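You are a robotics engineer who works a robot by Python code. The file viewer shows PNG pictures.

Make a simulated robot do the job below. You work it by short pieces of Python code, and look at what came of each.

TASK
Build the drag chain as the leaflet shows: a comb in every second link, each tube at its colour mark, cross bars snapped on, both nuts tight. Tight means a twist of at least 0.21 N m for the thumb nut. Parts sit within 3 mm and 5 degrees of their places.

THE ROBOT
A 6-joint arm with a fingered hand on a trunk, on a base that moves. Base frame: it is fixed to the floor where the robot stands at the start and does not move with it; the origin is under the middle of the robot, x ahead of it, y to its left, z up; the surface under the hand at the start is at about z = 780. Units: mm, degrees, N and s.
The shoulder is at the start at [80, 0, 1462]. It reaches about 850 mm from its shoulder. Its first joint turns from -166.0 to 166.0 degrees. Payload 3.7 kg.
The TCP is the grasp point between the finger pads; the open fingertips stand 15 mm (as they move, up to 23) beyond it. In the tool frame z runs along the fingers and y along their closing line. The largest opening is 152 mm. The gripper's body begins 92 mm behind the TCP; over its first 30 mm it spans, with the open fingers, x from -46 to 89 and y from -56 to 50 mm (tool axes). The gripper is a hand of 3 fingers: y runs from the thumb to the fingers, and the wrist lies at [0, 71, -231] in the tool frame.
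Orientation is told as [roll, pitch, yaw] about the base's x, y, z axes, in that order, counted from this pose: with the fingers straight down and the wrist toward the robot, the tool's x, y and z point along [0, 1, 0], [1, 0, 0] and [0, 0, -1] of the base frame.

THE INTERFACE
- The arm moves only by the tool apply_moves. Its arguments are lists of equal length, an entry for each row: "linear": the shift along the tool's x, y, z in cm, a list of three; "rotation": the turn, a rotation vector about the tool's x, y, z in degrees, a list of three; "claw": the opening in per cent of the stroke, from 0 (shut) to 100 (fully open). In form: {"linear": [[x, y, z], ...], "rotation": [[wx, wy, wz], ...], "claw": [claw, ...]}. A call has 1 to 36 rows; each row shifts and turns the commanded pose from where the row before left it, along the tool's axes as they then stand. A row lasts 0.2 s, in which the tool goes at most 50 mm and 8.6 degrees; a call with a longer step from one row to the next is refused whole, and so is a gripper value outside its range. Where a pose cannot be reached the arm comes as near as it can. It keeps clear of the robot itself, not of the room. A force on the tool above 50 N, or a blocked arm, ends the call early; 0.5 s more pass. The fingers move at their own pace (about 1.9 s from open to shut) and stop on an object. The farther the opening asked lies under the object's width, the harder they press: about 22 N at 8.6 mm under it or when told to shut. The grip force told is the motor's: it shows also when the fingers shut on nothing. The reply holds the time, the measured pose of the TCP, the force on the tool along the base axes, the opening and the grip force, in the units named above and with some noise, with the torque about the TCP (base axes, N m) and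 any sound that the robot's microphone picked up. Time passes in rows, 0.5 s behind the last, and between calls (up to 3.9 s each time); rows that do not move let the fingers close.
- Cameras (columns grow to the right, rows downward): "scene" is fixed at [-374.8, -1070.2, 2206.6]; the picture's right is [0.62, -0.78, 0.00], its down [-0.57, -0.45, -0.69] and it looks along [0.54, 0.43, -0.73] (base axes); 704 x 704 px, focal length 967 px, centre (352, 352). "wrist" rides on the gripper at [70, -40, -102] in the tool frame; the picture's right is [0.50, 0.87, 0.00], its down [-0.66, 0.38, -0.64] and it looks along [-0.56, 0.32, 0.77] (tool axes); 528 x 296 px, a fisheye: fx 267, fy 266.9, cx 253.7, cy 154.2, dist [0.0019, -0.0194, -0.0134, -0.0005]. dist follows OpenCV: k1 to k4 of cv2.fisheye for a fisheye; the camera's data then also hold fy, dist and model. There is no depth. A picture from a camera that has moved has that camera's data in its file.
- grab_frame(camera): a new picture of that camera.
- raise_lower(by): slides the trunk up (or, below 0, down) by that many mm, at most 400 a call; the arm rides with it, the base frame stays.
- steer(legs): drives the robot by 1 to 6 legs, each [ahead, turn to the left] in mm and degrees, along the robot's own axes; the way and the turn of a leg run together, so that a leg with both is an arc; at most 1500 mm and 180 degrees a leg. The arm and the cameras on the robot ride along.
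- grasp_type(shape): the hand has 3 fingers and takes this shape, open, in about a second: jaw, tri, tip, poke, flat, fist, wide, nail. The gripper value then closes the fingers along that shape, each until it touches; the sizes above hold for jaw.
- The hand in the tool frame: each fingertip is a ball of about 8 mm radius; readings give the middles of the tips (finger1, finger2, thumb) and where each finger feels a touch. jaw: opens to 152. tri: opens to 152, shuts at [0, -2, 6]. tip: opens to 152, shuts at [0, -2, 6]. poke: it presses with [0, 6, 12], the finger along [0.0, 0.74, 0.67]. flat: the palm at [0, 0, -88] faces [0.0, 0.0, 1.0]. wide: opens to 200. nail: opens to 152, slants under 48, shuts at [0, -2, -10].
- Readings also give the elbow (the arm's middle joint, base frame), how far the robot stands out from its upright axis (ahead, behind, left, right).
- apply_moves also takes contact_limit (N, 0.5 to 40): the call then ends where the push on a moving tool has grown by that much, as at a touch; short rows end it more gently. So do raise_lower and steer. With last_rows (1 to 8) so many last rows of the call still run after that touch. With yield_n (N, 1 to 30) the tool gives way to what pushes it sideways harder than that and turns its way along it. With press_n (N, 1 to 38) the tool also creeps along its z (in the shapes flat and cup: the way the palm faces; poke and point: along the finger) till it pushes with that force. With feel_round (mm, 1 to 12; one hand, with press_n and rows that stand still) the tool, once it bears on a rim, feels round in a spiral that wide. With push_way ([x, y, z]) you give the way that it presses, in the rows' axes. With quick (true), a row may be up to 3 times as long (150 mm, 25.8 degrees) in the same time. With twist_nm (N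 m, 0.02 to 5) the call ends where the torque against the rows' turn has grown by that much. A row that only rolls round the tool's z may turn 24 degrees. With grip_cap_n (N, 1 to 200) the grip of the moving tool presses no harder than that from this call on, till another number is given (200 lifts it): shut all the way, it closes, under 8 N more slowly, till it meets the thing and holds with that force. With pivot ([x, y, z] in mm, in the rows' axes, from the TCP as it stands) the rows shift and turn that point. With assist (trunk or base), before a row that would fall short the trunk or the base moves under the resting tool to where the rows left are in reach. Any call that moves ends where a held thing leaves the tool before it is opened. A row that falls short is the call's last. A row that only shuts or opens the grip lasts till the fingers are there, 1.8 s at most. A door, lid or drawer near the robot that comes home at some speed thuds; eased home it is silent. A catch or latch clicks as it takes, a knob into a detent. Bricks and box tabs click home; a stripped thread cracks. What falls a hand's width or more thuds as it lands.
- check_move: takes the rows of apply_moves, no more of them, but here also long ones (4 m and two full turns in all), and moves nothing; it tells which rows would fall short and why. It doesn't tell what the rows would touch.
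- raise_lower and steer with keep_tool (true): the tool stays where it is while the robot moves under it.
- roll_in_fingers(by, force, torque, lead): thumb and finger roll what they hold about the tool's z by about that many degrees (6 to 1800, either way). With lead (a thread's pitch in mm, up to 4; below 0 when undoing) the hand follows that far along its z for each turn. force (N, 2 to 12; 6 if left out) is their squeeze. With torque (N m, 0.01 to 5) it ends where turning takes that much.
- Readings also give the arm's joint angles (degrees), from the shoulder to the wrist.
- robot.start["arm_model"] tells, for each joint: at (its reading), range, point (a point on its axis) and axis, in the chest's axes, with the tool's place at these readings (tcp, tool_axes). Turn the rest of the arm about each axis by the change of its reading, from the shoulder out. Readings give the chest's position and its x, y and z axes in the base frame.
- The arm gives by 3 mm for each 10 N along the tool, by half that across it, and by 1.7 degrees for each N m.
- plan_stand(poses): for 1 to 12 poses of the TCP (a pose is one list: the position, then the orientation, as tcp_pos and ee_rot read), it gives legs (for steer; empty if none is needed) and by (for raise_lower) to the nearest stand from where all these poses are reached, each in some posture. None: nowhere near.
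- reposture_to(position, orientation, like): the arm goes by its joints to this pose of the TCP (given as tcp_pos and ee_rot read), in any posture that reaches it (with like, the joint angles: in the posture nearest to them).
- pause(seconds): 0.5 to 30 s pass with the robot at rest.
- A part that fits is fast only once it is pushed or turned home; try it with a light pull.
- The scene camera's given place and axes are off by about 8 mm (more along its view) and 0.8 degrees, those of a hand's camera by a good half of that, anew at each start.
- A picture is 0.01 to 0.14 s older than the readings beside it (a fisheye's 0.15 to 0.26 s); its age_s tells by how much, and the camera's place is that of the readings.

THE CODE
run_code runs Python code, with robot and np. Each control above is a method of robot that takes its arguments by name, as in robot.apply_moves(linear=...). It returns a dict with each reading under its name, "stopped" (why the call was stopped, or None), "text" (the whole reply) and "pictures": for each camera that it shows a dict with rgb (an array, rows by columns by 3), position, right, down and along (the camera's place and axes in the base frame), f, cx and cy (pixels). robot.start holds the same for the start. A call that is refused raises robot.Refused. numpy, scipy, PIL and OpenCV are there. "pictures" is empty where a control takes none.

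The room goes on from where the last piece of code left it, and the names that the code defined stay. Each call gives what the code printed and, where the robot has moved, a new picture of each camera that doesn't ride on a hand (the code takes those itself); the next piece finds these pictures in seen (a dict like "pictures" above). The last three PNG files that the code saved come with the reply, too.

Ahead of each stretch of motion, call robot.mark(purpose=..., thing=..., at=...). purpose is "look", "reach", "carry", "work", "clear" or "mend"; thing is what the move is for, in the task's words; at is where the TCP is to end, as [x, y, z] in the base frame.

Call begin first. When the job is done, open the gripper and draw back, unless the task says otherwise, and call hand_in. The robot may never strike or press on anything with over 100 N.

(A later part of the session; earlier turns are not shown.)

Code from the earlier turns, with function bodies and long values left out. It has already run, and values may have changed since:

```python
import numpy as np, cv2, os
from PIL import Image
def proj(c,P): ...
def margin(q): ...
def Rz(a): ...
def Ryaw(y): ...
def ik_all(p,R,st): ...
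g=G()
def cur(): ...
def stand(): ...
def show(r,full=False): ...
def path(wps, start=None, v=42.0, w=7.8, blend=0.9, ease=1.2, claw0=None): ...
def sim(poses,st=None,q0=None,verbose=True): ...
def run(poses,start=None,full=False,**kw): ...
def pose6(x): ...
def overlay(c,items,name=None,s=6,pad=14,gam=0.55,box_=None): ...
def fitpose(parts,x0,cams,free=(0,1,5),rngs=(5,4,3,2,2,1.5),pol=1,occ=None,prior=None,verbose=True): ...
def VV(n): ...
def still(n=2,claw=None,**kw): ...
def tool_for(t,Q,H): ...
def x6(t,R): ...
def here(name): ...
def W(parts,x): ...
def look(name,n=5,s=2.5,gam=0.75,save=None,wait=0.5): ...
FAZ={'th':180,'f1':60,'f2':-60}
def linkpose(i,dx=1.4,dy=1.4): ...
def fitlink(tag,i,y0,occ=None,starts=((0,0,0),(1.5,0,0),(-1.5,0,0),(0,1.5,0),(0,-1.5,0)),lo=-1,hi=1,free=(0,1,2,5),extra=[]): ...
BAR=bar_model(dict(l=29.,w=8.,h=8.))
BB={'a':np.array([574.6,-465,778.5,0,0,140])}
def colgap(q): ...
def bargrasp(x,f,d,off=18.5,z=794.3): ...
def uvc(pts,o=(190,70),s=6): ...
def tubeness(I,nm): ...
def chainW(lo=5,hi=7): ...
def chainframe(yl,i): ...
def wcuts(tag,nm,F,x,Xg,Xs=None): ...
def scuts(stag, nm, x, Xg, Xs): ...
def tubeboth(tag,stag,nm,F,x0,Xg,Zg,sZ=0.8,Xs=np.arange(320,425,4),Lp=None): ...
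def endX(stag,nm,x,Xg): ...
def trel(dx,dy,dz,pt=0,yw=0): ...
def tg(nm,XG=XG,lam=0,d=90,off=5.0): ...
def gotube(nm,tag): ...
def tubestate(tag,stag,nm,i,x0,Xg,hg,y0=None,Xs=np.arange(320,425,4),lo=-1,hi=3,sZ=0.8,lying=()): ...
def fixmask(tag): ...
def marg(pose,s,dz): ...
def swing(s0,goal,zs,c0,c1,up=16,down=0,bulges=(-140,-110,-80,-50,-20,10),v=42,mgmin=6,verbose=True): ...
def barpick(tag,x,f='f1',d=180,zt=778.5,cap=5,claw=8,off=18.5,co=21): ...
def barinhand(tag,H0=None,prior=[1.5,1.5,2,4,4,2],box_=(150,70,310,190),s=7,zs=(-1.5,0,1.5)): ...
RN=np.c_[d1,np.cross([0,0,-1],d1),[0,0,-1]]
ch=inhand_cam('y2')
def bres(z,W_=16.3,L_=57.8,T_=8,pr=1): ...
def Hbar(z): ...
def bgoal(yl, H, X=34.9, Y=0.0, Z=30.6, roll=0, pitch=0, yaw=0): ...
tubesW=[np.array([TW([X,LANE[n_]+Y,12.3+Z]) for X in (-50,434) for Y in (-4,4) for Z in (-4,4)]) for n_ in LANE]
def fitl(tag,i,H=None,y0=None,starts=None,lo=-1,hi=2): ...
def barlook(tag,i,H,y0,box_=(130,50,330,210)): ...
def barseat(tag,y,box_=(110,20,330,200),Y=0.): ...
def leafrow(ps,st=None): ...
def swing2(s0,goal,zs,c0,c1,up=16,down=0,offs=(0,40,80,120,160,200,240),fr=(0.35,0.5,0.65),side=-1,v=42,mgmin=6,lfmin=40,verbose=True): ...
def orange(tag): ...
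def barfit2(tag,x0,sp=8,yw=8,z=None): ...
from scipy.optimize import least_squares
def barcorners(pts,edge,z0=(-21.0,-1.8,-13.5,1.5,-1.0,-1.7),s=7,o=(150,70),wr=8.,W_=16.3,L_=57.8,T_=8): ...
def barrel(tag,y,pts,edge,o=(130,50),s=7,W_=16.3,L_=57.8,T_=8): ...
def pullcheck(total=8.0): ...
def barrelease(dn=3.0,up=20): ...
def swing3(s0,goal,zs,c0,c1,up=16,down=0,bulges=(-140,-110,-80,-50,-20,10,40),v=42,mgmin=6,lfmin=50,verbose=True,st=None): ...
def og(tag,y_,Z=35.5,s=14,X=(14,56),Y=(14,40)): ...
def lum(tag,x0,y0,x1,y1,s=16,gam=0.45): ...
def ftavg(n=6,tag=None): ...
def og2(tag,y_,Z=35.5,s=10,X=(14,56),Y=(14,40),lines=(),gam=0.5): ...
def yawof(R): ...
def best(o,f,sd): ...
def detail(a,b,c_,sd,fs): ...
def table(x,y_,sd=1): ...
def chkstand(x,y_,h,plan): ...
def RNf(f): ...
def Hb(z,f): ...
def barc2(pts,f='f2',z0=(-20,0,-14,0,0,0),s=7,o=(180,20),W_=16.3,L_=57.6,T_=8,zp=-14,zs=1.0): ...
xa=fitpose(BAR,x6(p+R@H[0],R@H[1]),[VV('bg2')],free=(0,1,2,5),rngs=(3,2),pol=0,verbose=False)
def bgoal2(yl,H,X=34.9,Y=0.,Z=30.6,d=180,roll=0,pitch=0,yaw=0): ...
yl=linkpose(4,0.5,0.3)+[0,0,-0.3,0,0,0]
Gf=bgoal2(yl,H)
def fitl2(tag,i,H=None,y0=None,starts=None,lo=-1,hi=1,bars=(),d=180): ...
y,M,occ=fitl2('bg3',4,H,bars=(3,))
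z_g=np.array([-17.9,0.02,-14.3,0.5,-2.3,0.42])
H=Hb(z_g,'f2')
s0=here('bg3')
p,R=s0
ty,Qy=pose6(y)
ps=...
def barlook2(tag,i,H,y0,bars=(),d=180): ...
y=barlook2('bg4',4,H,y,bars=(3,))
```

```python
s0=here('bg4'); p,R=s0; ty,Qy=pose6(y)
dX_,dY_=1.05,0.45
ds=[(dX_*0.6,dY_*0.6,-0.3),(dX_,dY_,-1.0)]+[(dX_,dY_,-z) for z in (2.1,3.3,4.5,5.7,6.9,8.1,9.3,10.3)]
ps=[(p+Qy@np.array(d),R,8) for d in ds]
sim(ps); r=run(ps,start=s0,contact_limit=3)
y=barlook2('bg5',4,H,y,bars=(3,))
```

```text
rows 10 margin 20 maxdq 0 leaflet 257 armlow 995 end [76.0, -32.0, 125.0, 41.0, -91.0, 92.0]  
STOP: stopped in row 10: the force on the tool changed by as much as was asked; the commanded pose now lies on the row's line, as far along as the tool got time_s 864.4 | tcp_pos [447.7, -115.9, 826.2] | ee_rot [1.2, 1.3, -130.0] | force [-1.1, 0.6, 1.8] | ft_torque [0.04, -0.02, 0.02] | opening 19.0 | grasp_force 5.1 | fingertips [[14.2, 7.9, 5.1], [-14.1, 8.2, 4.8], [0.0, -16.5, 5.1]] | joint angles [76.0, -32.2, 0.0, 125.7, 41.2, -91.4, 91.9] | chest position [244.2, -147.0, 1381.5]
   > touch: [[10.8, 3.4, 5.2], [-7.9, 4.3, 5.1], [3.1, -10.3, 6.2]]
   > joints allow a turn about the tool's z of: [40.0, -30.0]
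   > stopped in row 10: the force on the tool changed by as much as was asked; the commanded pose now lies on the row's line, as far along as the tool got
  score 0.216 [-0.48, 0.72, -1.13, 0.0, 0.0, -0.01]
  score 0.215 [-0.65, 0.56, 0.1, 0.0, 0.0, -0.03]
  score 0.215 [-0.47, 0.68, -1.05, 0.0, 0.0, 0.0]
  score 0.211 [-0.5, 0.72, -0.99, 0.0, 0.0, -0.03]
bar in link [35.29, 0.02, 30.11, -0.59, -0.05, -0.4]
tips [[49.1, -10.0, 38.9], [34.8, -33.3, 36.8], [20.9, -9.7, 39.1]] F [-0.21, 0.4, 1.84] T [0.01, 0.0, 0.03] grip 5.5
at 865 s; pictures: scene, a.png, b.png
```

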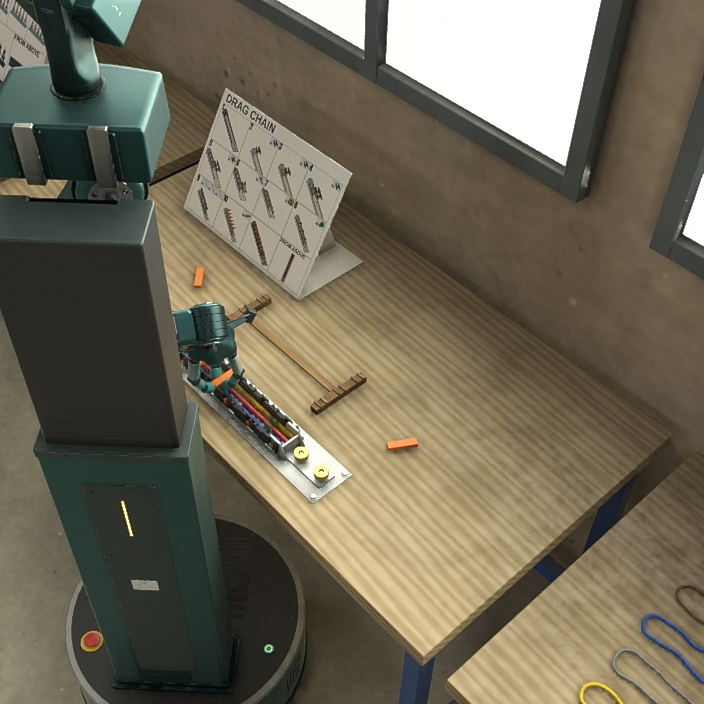

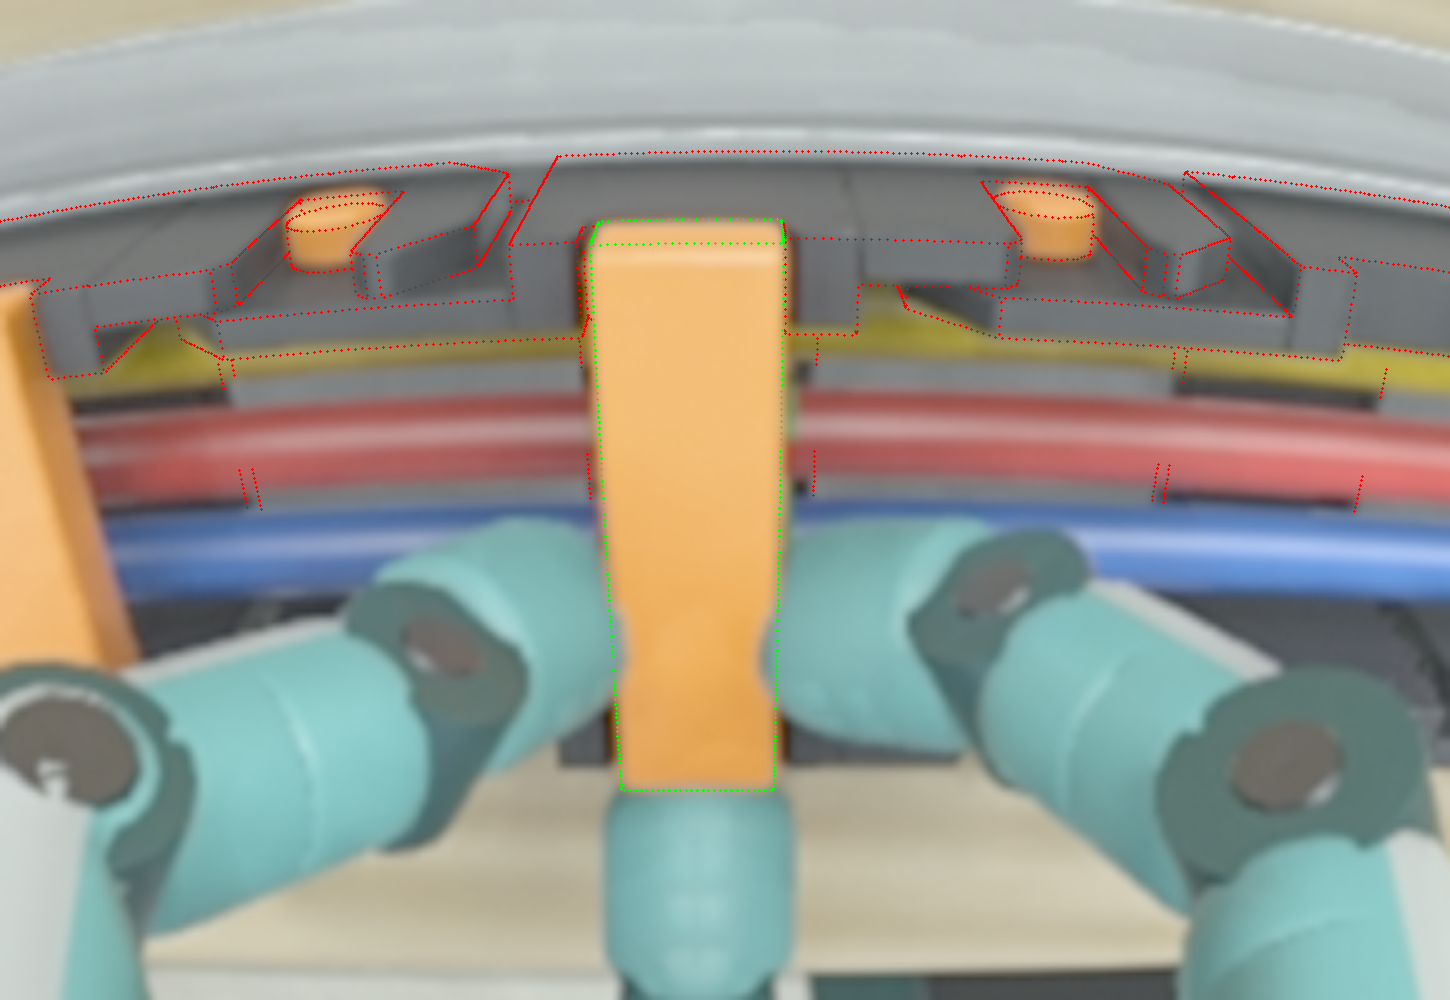

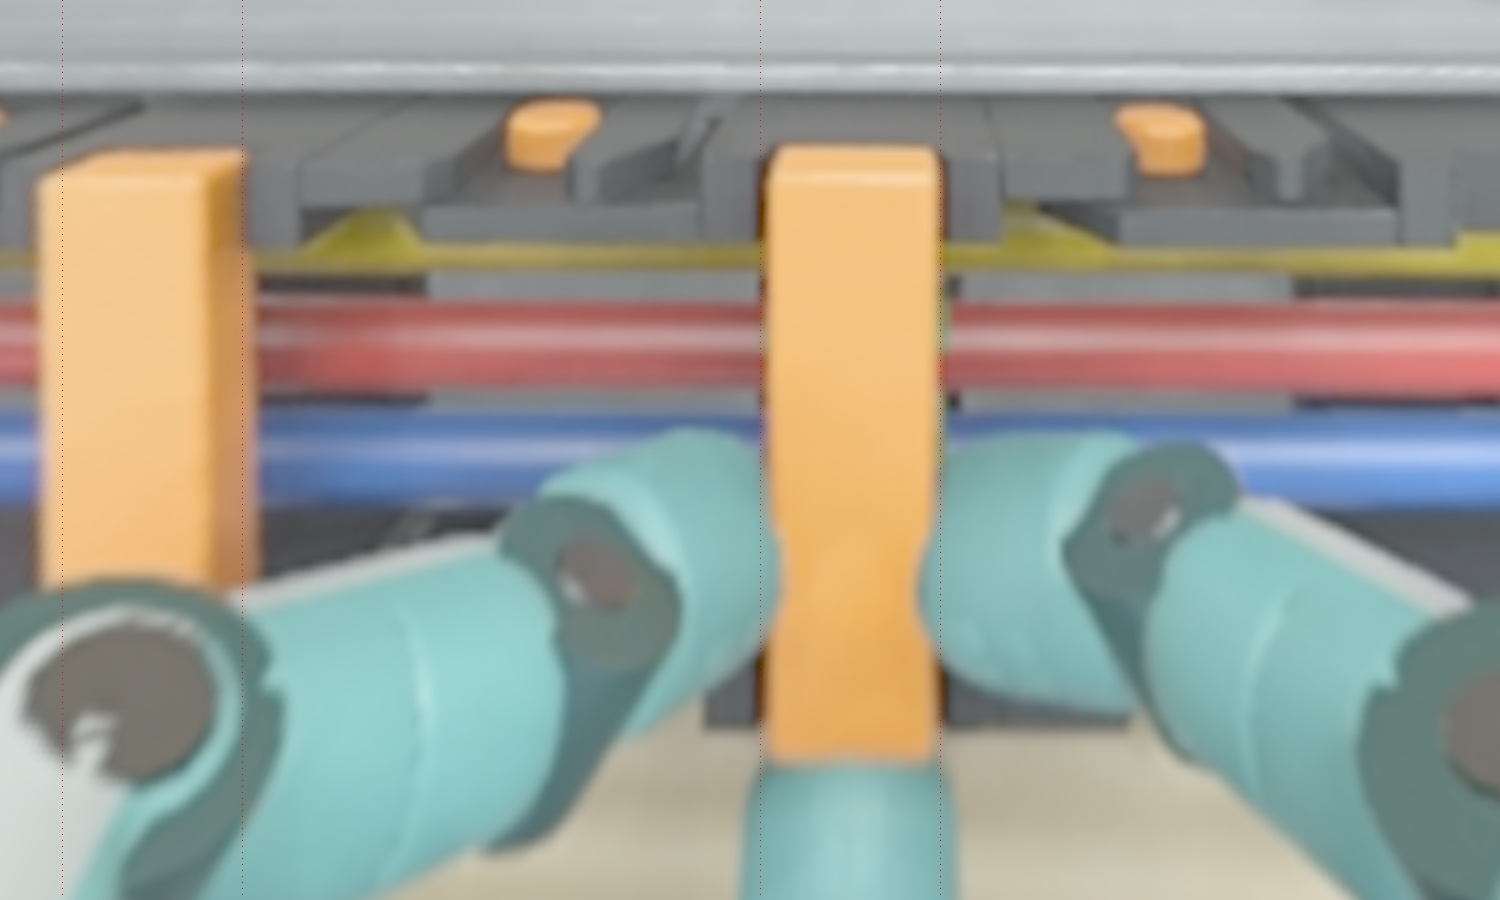

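```python
p,R=cur()
robot.mark(purpose='work',thing='cross bar',at=(p+[0,0,-2]).round(1).tolist())
r=show(still(5,press_n=10,grip_cap_n=8))
y=barlook2('bg6',4,H,y,bars=(3,))
```

```text
STOP: None time_s 866.3 | tcp_pos [448.0, -115.5, 823.0] | ee_rot [1.3, 1.3, -130.2] | force [-2.1, 1.3, 11.2] | ft_torque [0.0, 0.0, 0.02] | opening 20.1 | grasp_force 7.9 | fingertips [[13.0, 7.9, 4.6], [-12.6, 8.2, 4.8], [0.7, -16.6, 4.6]] | joint angles [76.1, -32.3, 0.0, 125.2, 41.3, -91.0, 91.3] | chest position [243.8, -148.0, 1381.3]
   > mean force: [-1.32, 0.59, 6.44]
   > touch: [[10.6, 4.2, 4.6], [-7.8, 4.3, 4.7], [3.2, -11.1, 4.5]]
   > joints allow a turn about the tool's z of: [40.0, -40.0]
   > heard: snap
  score 0.226 [0.79, 0.56, 1.58, 0.0, 0.0, -0.47]
  score 0.221 [0.85, 0.48, 1.44, 0.0, 0.0, -0.42]
  score 0.219 [0.61, 0.77, 1.7, 0.0, 0.0, -0.55]
  score 0.218 [0.73, -0.39, 1.32, 0.0, 0.0, 0.05]
bar in link [35.05, -1.05, 27.65, -0.52, -0.08, 0.19]
tips [[48.4, -12.0, 36.9], [35.8, -34.2, 36.1], [21.0, -10.3, 37.2]] F [-1.05, 0.86, 11.06] T [0.0, 0.0, 0.0] grip 7.7
at 867 s; pictures: scene, a.png, b.png
```

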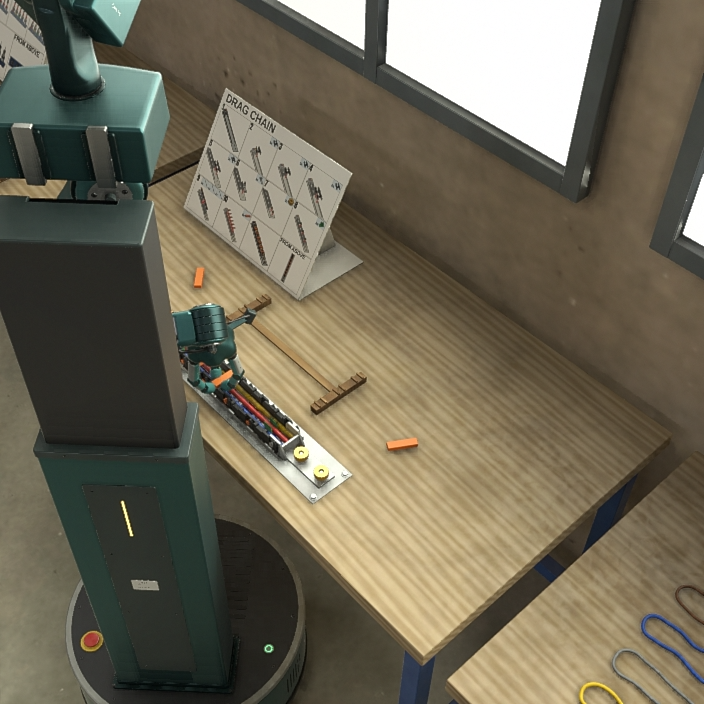

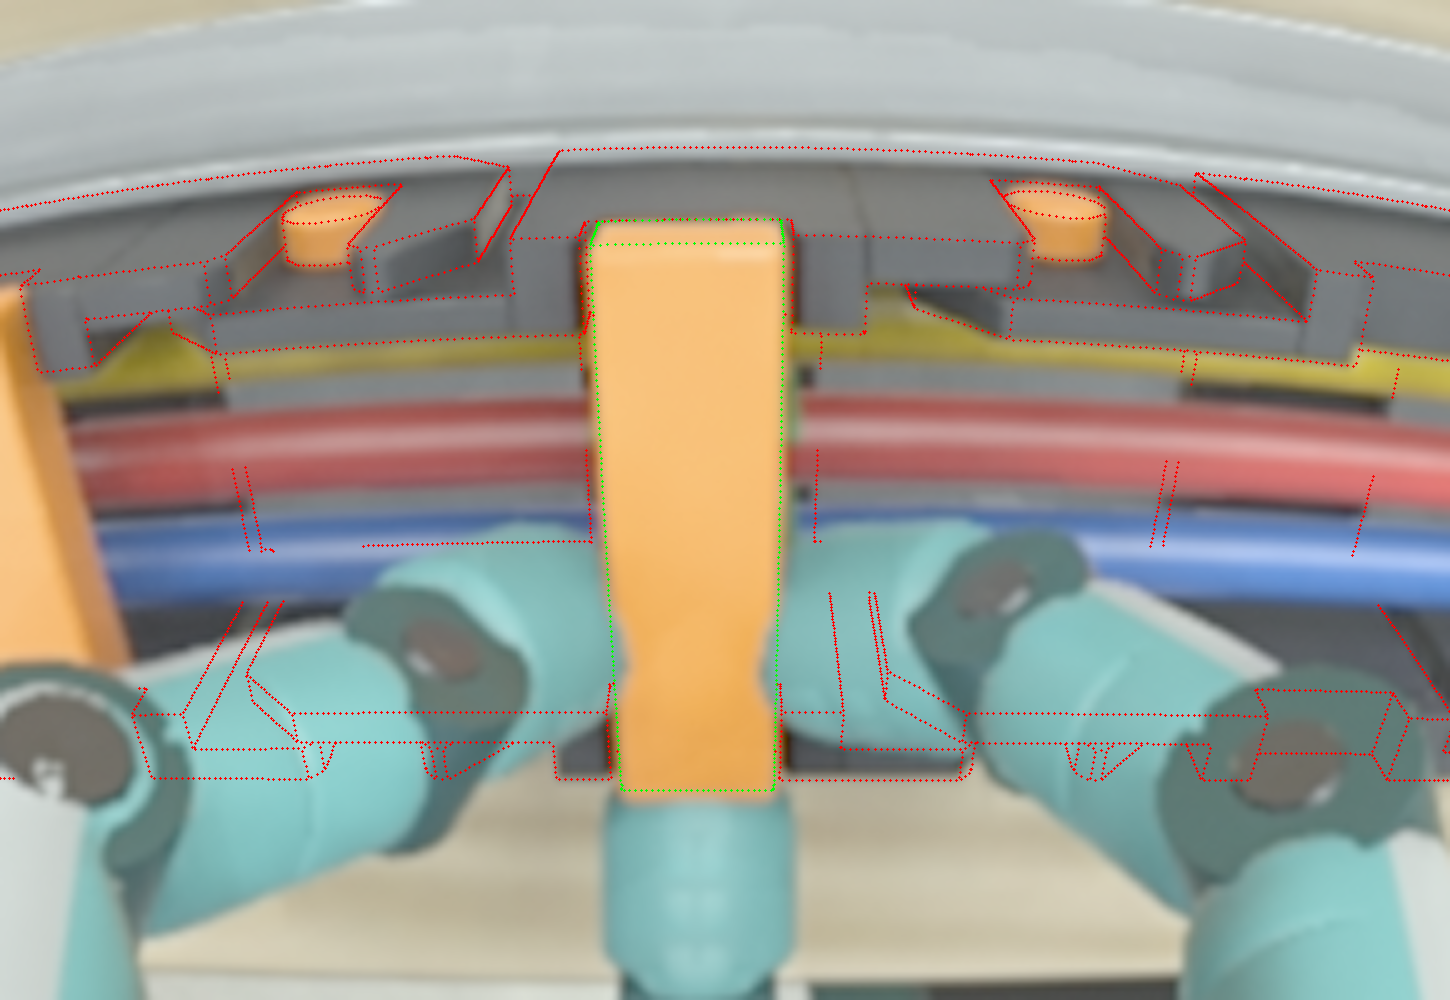

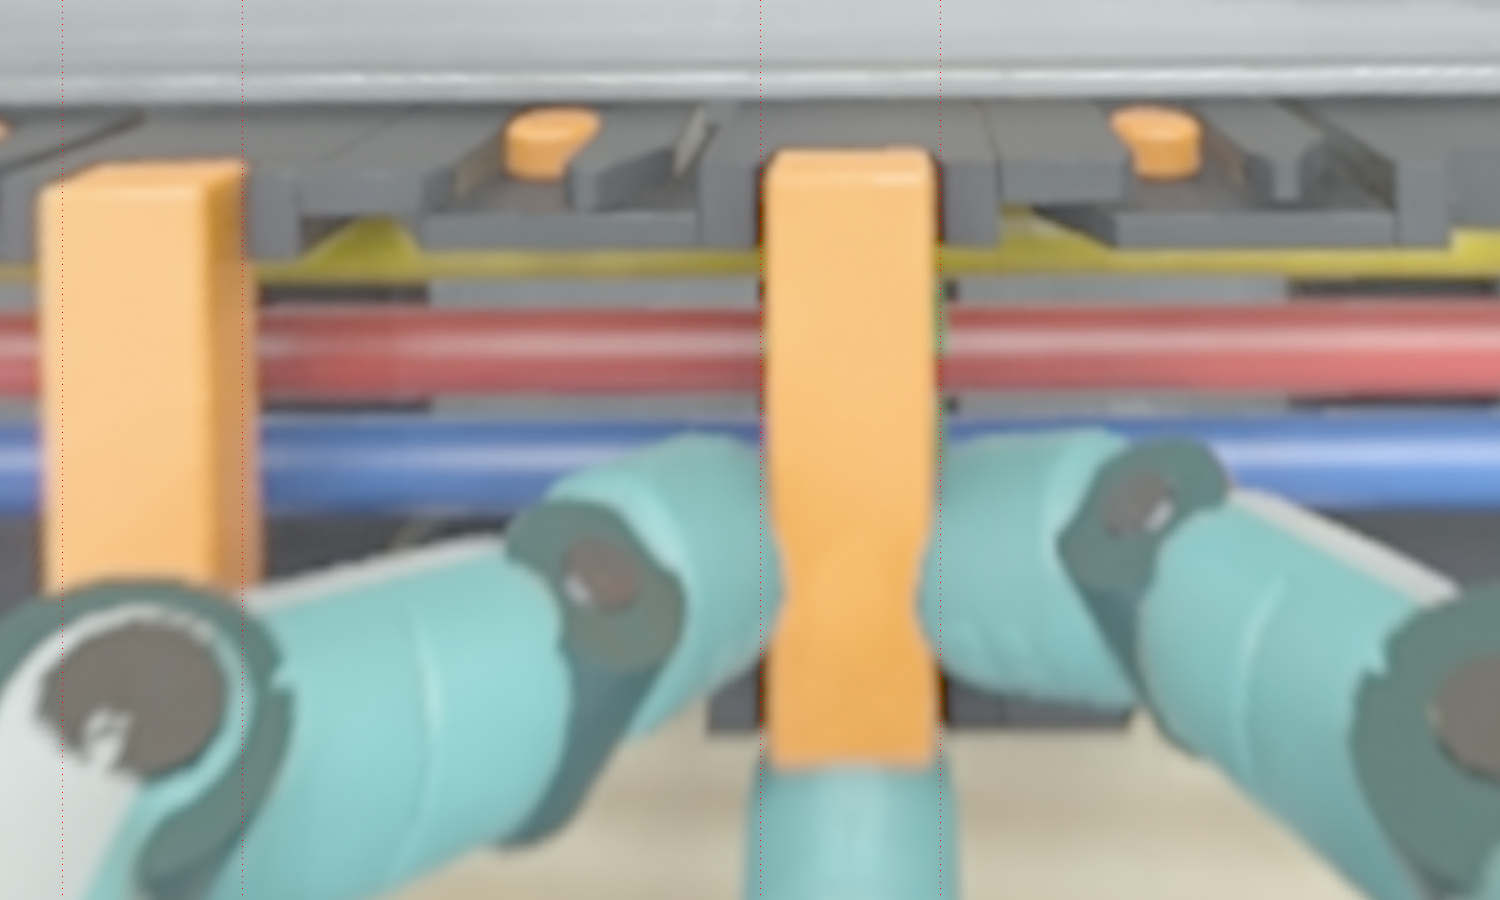

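```python
r=pullcheck(7.2)
y=barlook2('bg7',4,H,y,bars=(3,))
```

```text
STOP: None time_s 868.4 | tcp_pos [447.6, -116.3, 828.6] | ee_rot [1.3, 1.3, -130.1] | force [0.2, -0.1, -0.7] | ft_torque [0.0, 0.04, -0.02] | opening 17.8 | grasp_force 5.8 | fingertips [[14.5, 8.0, 6.6], [-13.8, 8.2, 5.2], [-1.2, -17.5, 6.2]] | joint angles [76.5, -32.3, 0.0, 126.0, 41.3, -91.8, 91.5] | chest position [245.8, -148.0, 1382.6]
   > mean force: [-0.08, 0.54, -1.49]
   > touch: [[8.8, 4.0, 6.6], [-7.9, 4.4, 6.4], [3.1, -11.5, 6.0]]
   > joints allow a turn about the tool's z of: [40.0, -30.0]
  score 0.230 [0.67, 0.81, -0.67, 0.0, 0.0, 0.5]
  score 0.229 [0.53, 0.8, -0.65, 0.0, 0.0, 0.48]
  score 0.227 [0.6, 0.84, -0.66, 0.0, 0.0, 0.46]
  score 0.226 [0.69, 0.8, -0.68, 0.0, 0.0, 0.5]
bar in link [35.43, -0.47, 30.93, -0.43, -0.01, -0.28]
tips [[49.5, -10.2, 38.2], [35.3, -34.7, 38.9], [19.6, -10.7, 38.8]] F [0.07, -0.09, -1.4] T [0.03, 0.05, 0.01] grip 5.6
at 869 s; pictures: scene, a.png, b.png
```

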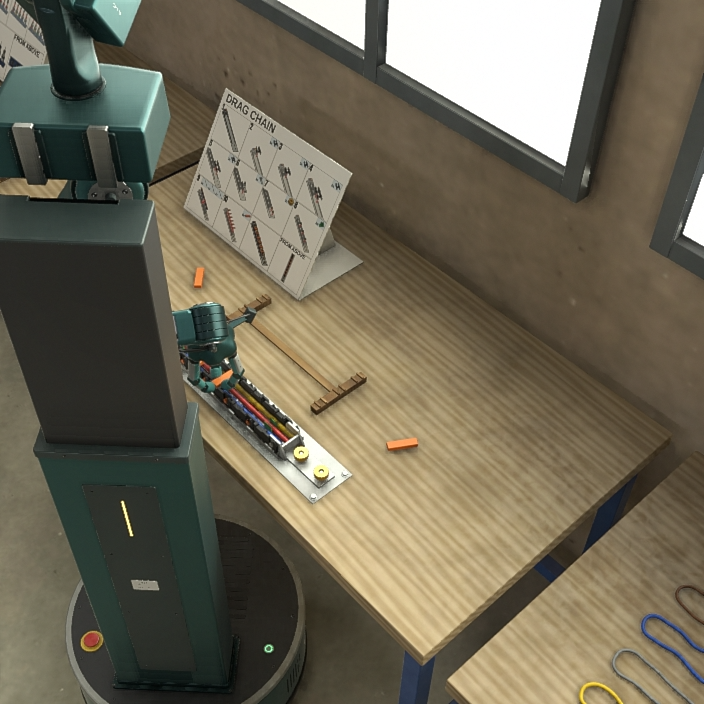

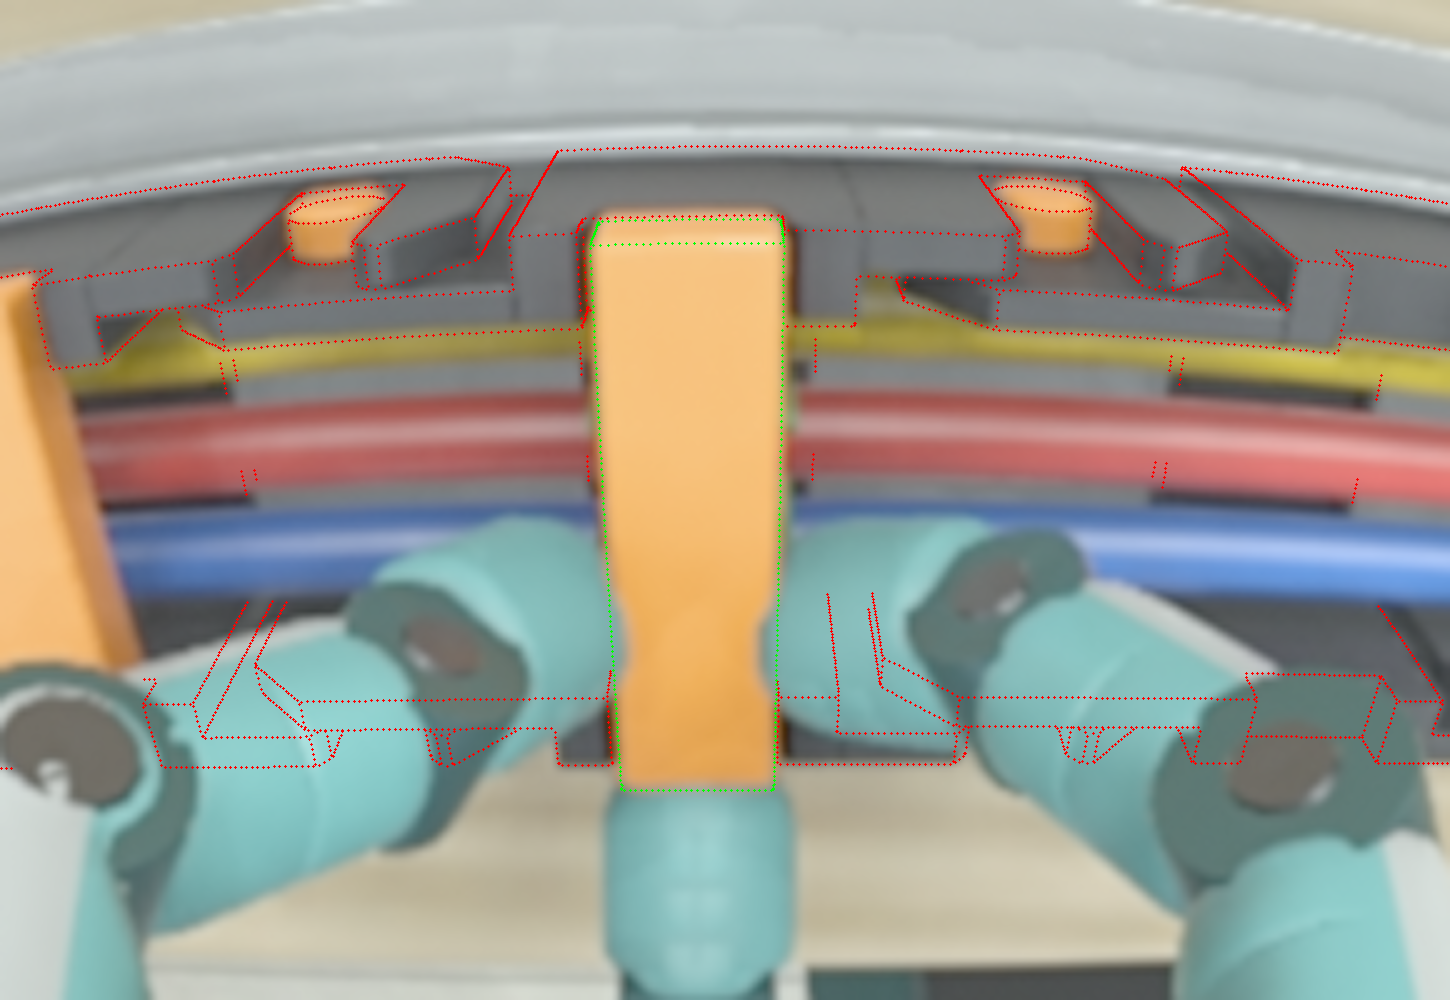

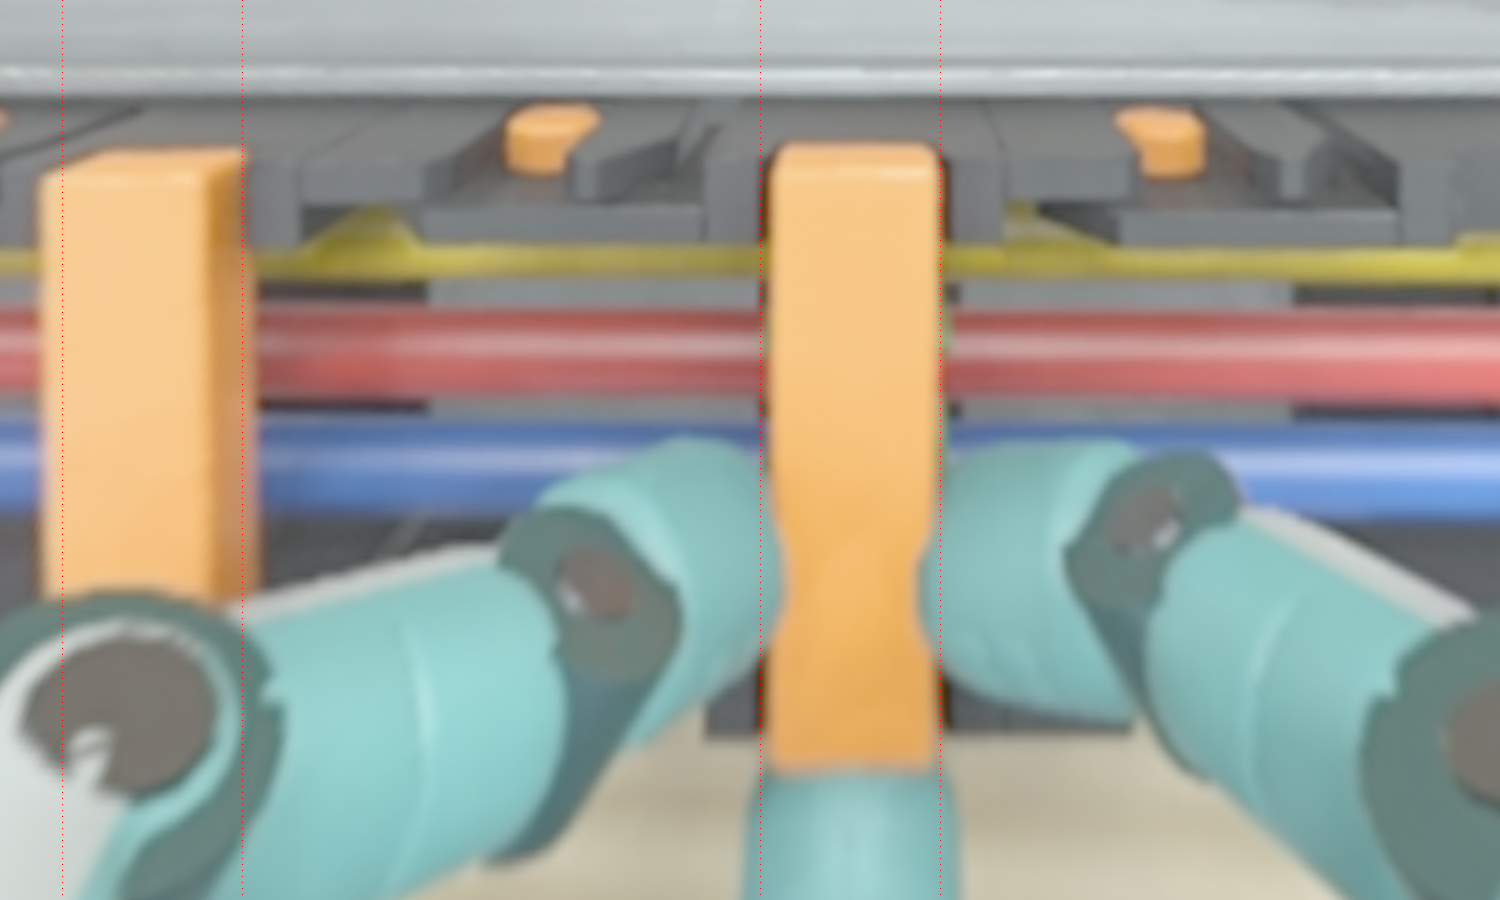

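```python
r=barrelease(2.3,up=16)
y=barlook2('bg_done',4,None,y,bars=(3,4))
st=stand(); G=bargrasp(BB['e'],'f2',180); H0=Hb([-18,0,-14.2,0.5,-2,0.4],'f2')
for z in (1420,1435,1450,1465,1478):
    s_=(st[0],st[1],st[2],z); out=[]
    Ga=bargrasp(BB['a'],'f2',0)
    for P in (G,bgoal2(linkpose(5,0.5,0.3),H0,Z=28),bgoal2(linkpose(5,0.5,0.3),H0,Z=55),(Ga[0]-[0,0,3],Ga[1]),bgoal2(linkpose(6,0.5,0.3),H0,Z=28),bgoal2(linkpose(6,0.5,0.3),H0,Z=55)):
        s=ik_all(P[0],P[1],s_); out.append(None if not s else (round(margin(s[1])),round(colgap(s[1])),round(s[1][3])))
    print(z,out)
```

```text
rows 9 margin 17 maxdq 1 leaflet 258 armlow 997 end [76.0, -32.0, 130.0, 41.0, -94.0, 94.0]  
STOP: None time_s 871.3 | tcp_pos [447.3, -116.7, 845.2] | ee_rot [1.3, 1.3, -130.2] | force [-0.8, 0.3, 0.4] | ft_torque [-0.03, 0.0, 0.01] | opening 31.7 | grasp_force 0.0 | fingertips [[20.9, 11.5, 5.9], [-20.8, 12.1, 6.0], [-0.1, -23.8, 5.0]] | joint angles [76.5, -32.5, 0.0, 129.7, 41.5, -94.4, 93.8] | chest position [245.7, -148.2, 1382.6]
   > joints allow a turn about the tool's z of: [50.0, -30.0]
  score 0.237 [-2.08, -1.74, 0.72, 0.0, 0.0, -0.04]
  score 0.234 [-1.98, -1.75, 0.83, 0.0, 0.0, -0.03]
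  score 0.202 [-1.24, -1.04, 2.32, 0.0, 0.0, 0.31]
  score 0.193 [-1.43, -0.92, 1.47, 0.0, 0.0, 0.64]
tips [[56.2, -6.6, 55.7], [35.4, -42.7, 54.6], [15.1, -6.7, 56.9]] F [-0.29, -0.45, 0.12] T [0.01, -0.05, 0.02] grip 0.0
1420 [(44, 264, 62), (12, 131, 112), (8, 131, 118), (41, 111, 49), (3, 115, 105), (-1, 115, 111)]
1435 [(47, 270, 56), (15, 131, 109), (11, 131, 115), (40, 115, 42), (6, 115, 102), (1, 115, 108)]
1450 [(48, 279, 50), (17, 131, 105), (13, 131, 112), (30, 123, 32), (8, 115, 98), (4, 115, 105)]
1465 [(41, 291, 43), (20, 131, 101), (15, 131, 108), None, (11, 114, 94), (6, 115, 101)]
1478 [(32, 305, 34), (22, 130, 98), (17, 131, 105), None, (13, 114, 91), (9, 115, 98)]
at 872 s; pictures: scene, a.png, b.png
```

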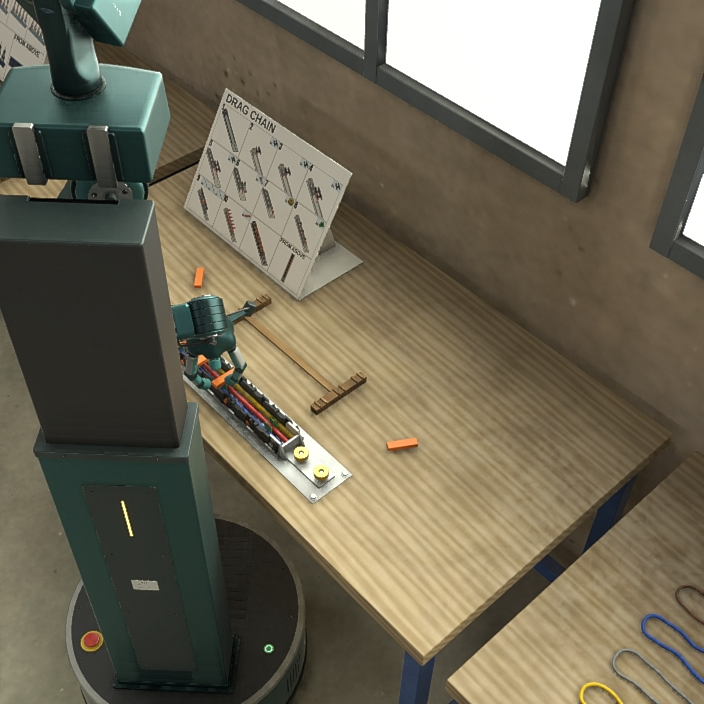

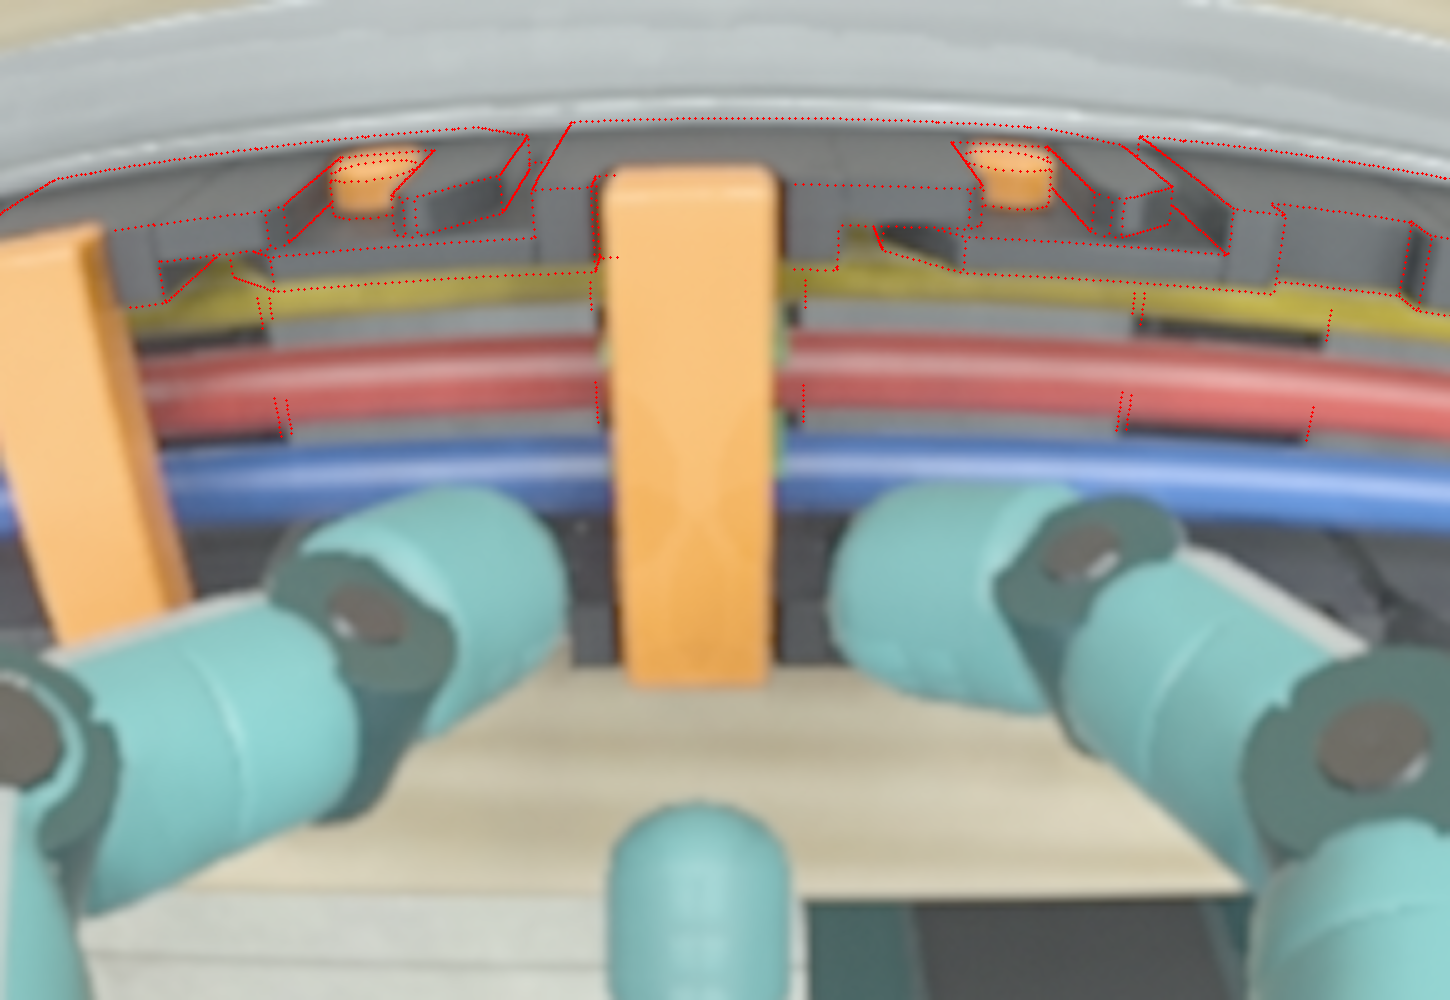

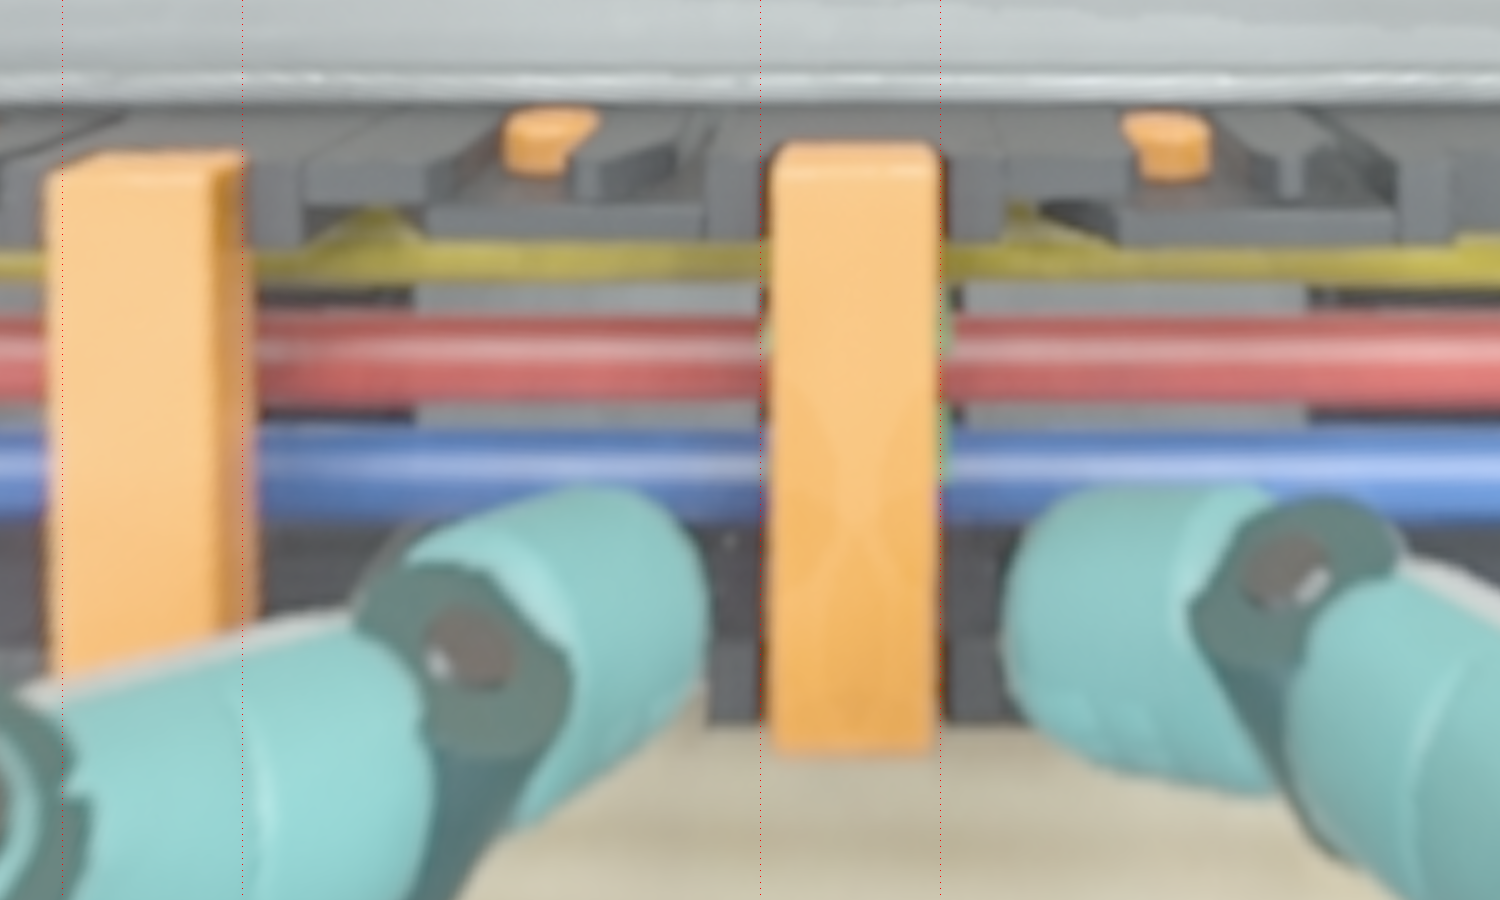

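```python
robot.mark(purpose='reach',thing='cross bar',at=G[0].round(1).tolist())
r=show(robot.raise_lower(by=1444-stand()[3]))
s0=cur()
ps=swing3(s0,(G[0]+[0,0,28],G[1]),[895,880,864,848,834],21,21,up=0,bulges=(-40,-20,0,20))
r=run(ps,start=s0)
c=look('be1'); xb=barfit2('be1',BB['e'],sp=6,yw=5)
xz=fitpose(BAR,xb,[VV('be1')],free=(0,1,2,5),rngs=(3,2),pol=0,verbose=False); print(xb.round(1),xz.round(1),here('be1')[0])
overlay(VV('be1'),[(BAR,pose6(xz))],'a.png',s=6,box_=(150,0,360,190))
```

```text
STOP: None time_s 873.1 | tcp_pos [448.0, -116.8, 904.9] | ee_rot [1.4, 1.3, -130.2] | force [0.4, 0.0, 0.3] | ft_torque [-0.04, 0.0, -0.04] | opening 31.7 | grasp_force 0.1 | fingertips [[20.9, 11.5, 5.9], [-20.8, 12.1, 6.0], [-0.1, -23.8, 5.0]] | joint angles [76.5, -32.4, 0.0, 129.5, 41.5, -94.4, 93.8] | chest position [244.9, -148.3, 1442.3]
-40 rows 10 len 329 margin 19 col 65 leaf 99
-20 rows 10 len 331 margin 19 col 68 leaf 99
0 rows 10 len 337 margin 19 col 70 leaf 99
20 rows 10 len 345 margin 19 col 73 leaf 99
best True 0
rows 10 margin 19 maxdq 12 leaflet 99 armlow 1018 end [11.0, 18.0, 63.0, 40.0, -72.0, 98.0]  
STOP: None time_s 875.6 | tcp_pos [649.3, 142.8, 822.2] | ee_rot [0.0, 0.2, -81.5] | force [-0.2, -0.3, 0.3] | ft_torque [0.0, -0.02, -0.01] | opening 31.7 | grasp_force 0.1 | fingertips [[20.9, 11.5, 5.9], [-20.8, 12.1, 6.0], [-0.1, -23.8, 5.0]] | joint angles [10.5, 17.8, 0.0, 62.9, 40.4, -71.7, 97.4] | chest position [244.9, -148.5, 1442.3]
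   > joints allow a turn about the tool's z of: [50.0, -60.0]
  0.73 [661.3 149.  778.5  38.3]
  0.73 [661.3 149.  778.5  38.3]
  0.73 [661.3 149.  778.5  38.3]
  0.72 [660.4 148.2 778.5  38.2]
[661.3 149.  778.5   0.    0.   38.3] [661.9 149.4 780.8   0.    0.   38.2] [650.6 141.7 821.9]
at 876 s; pictures: scene, a.png
```

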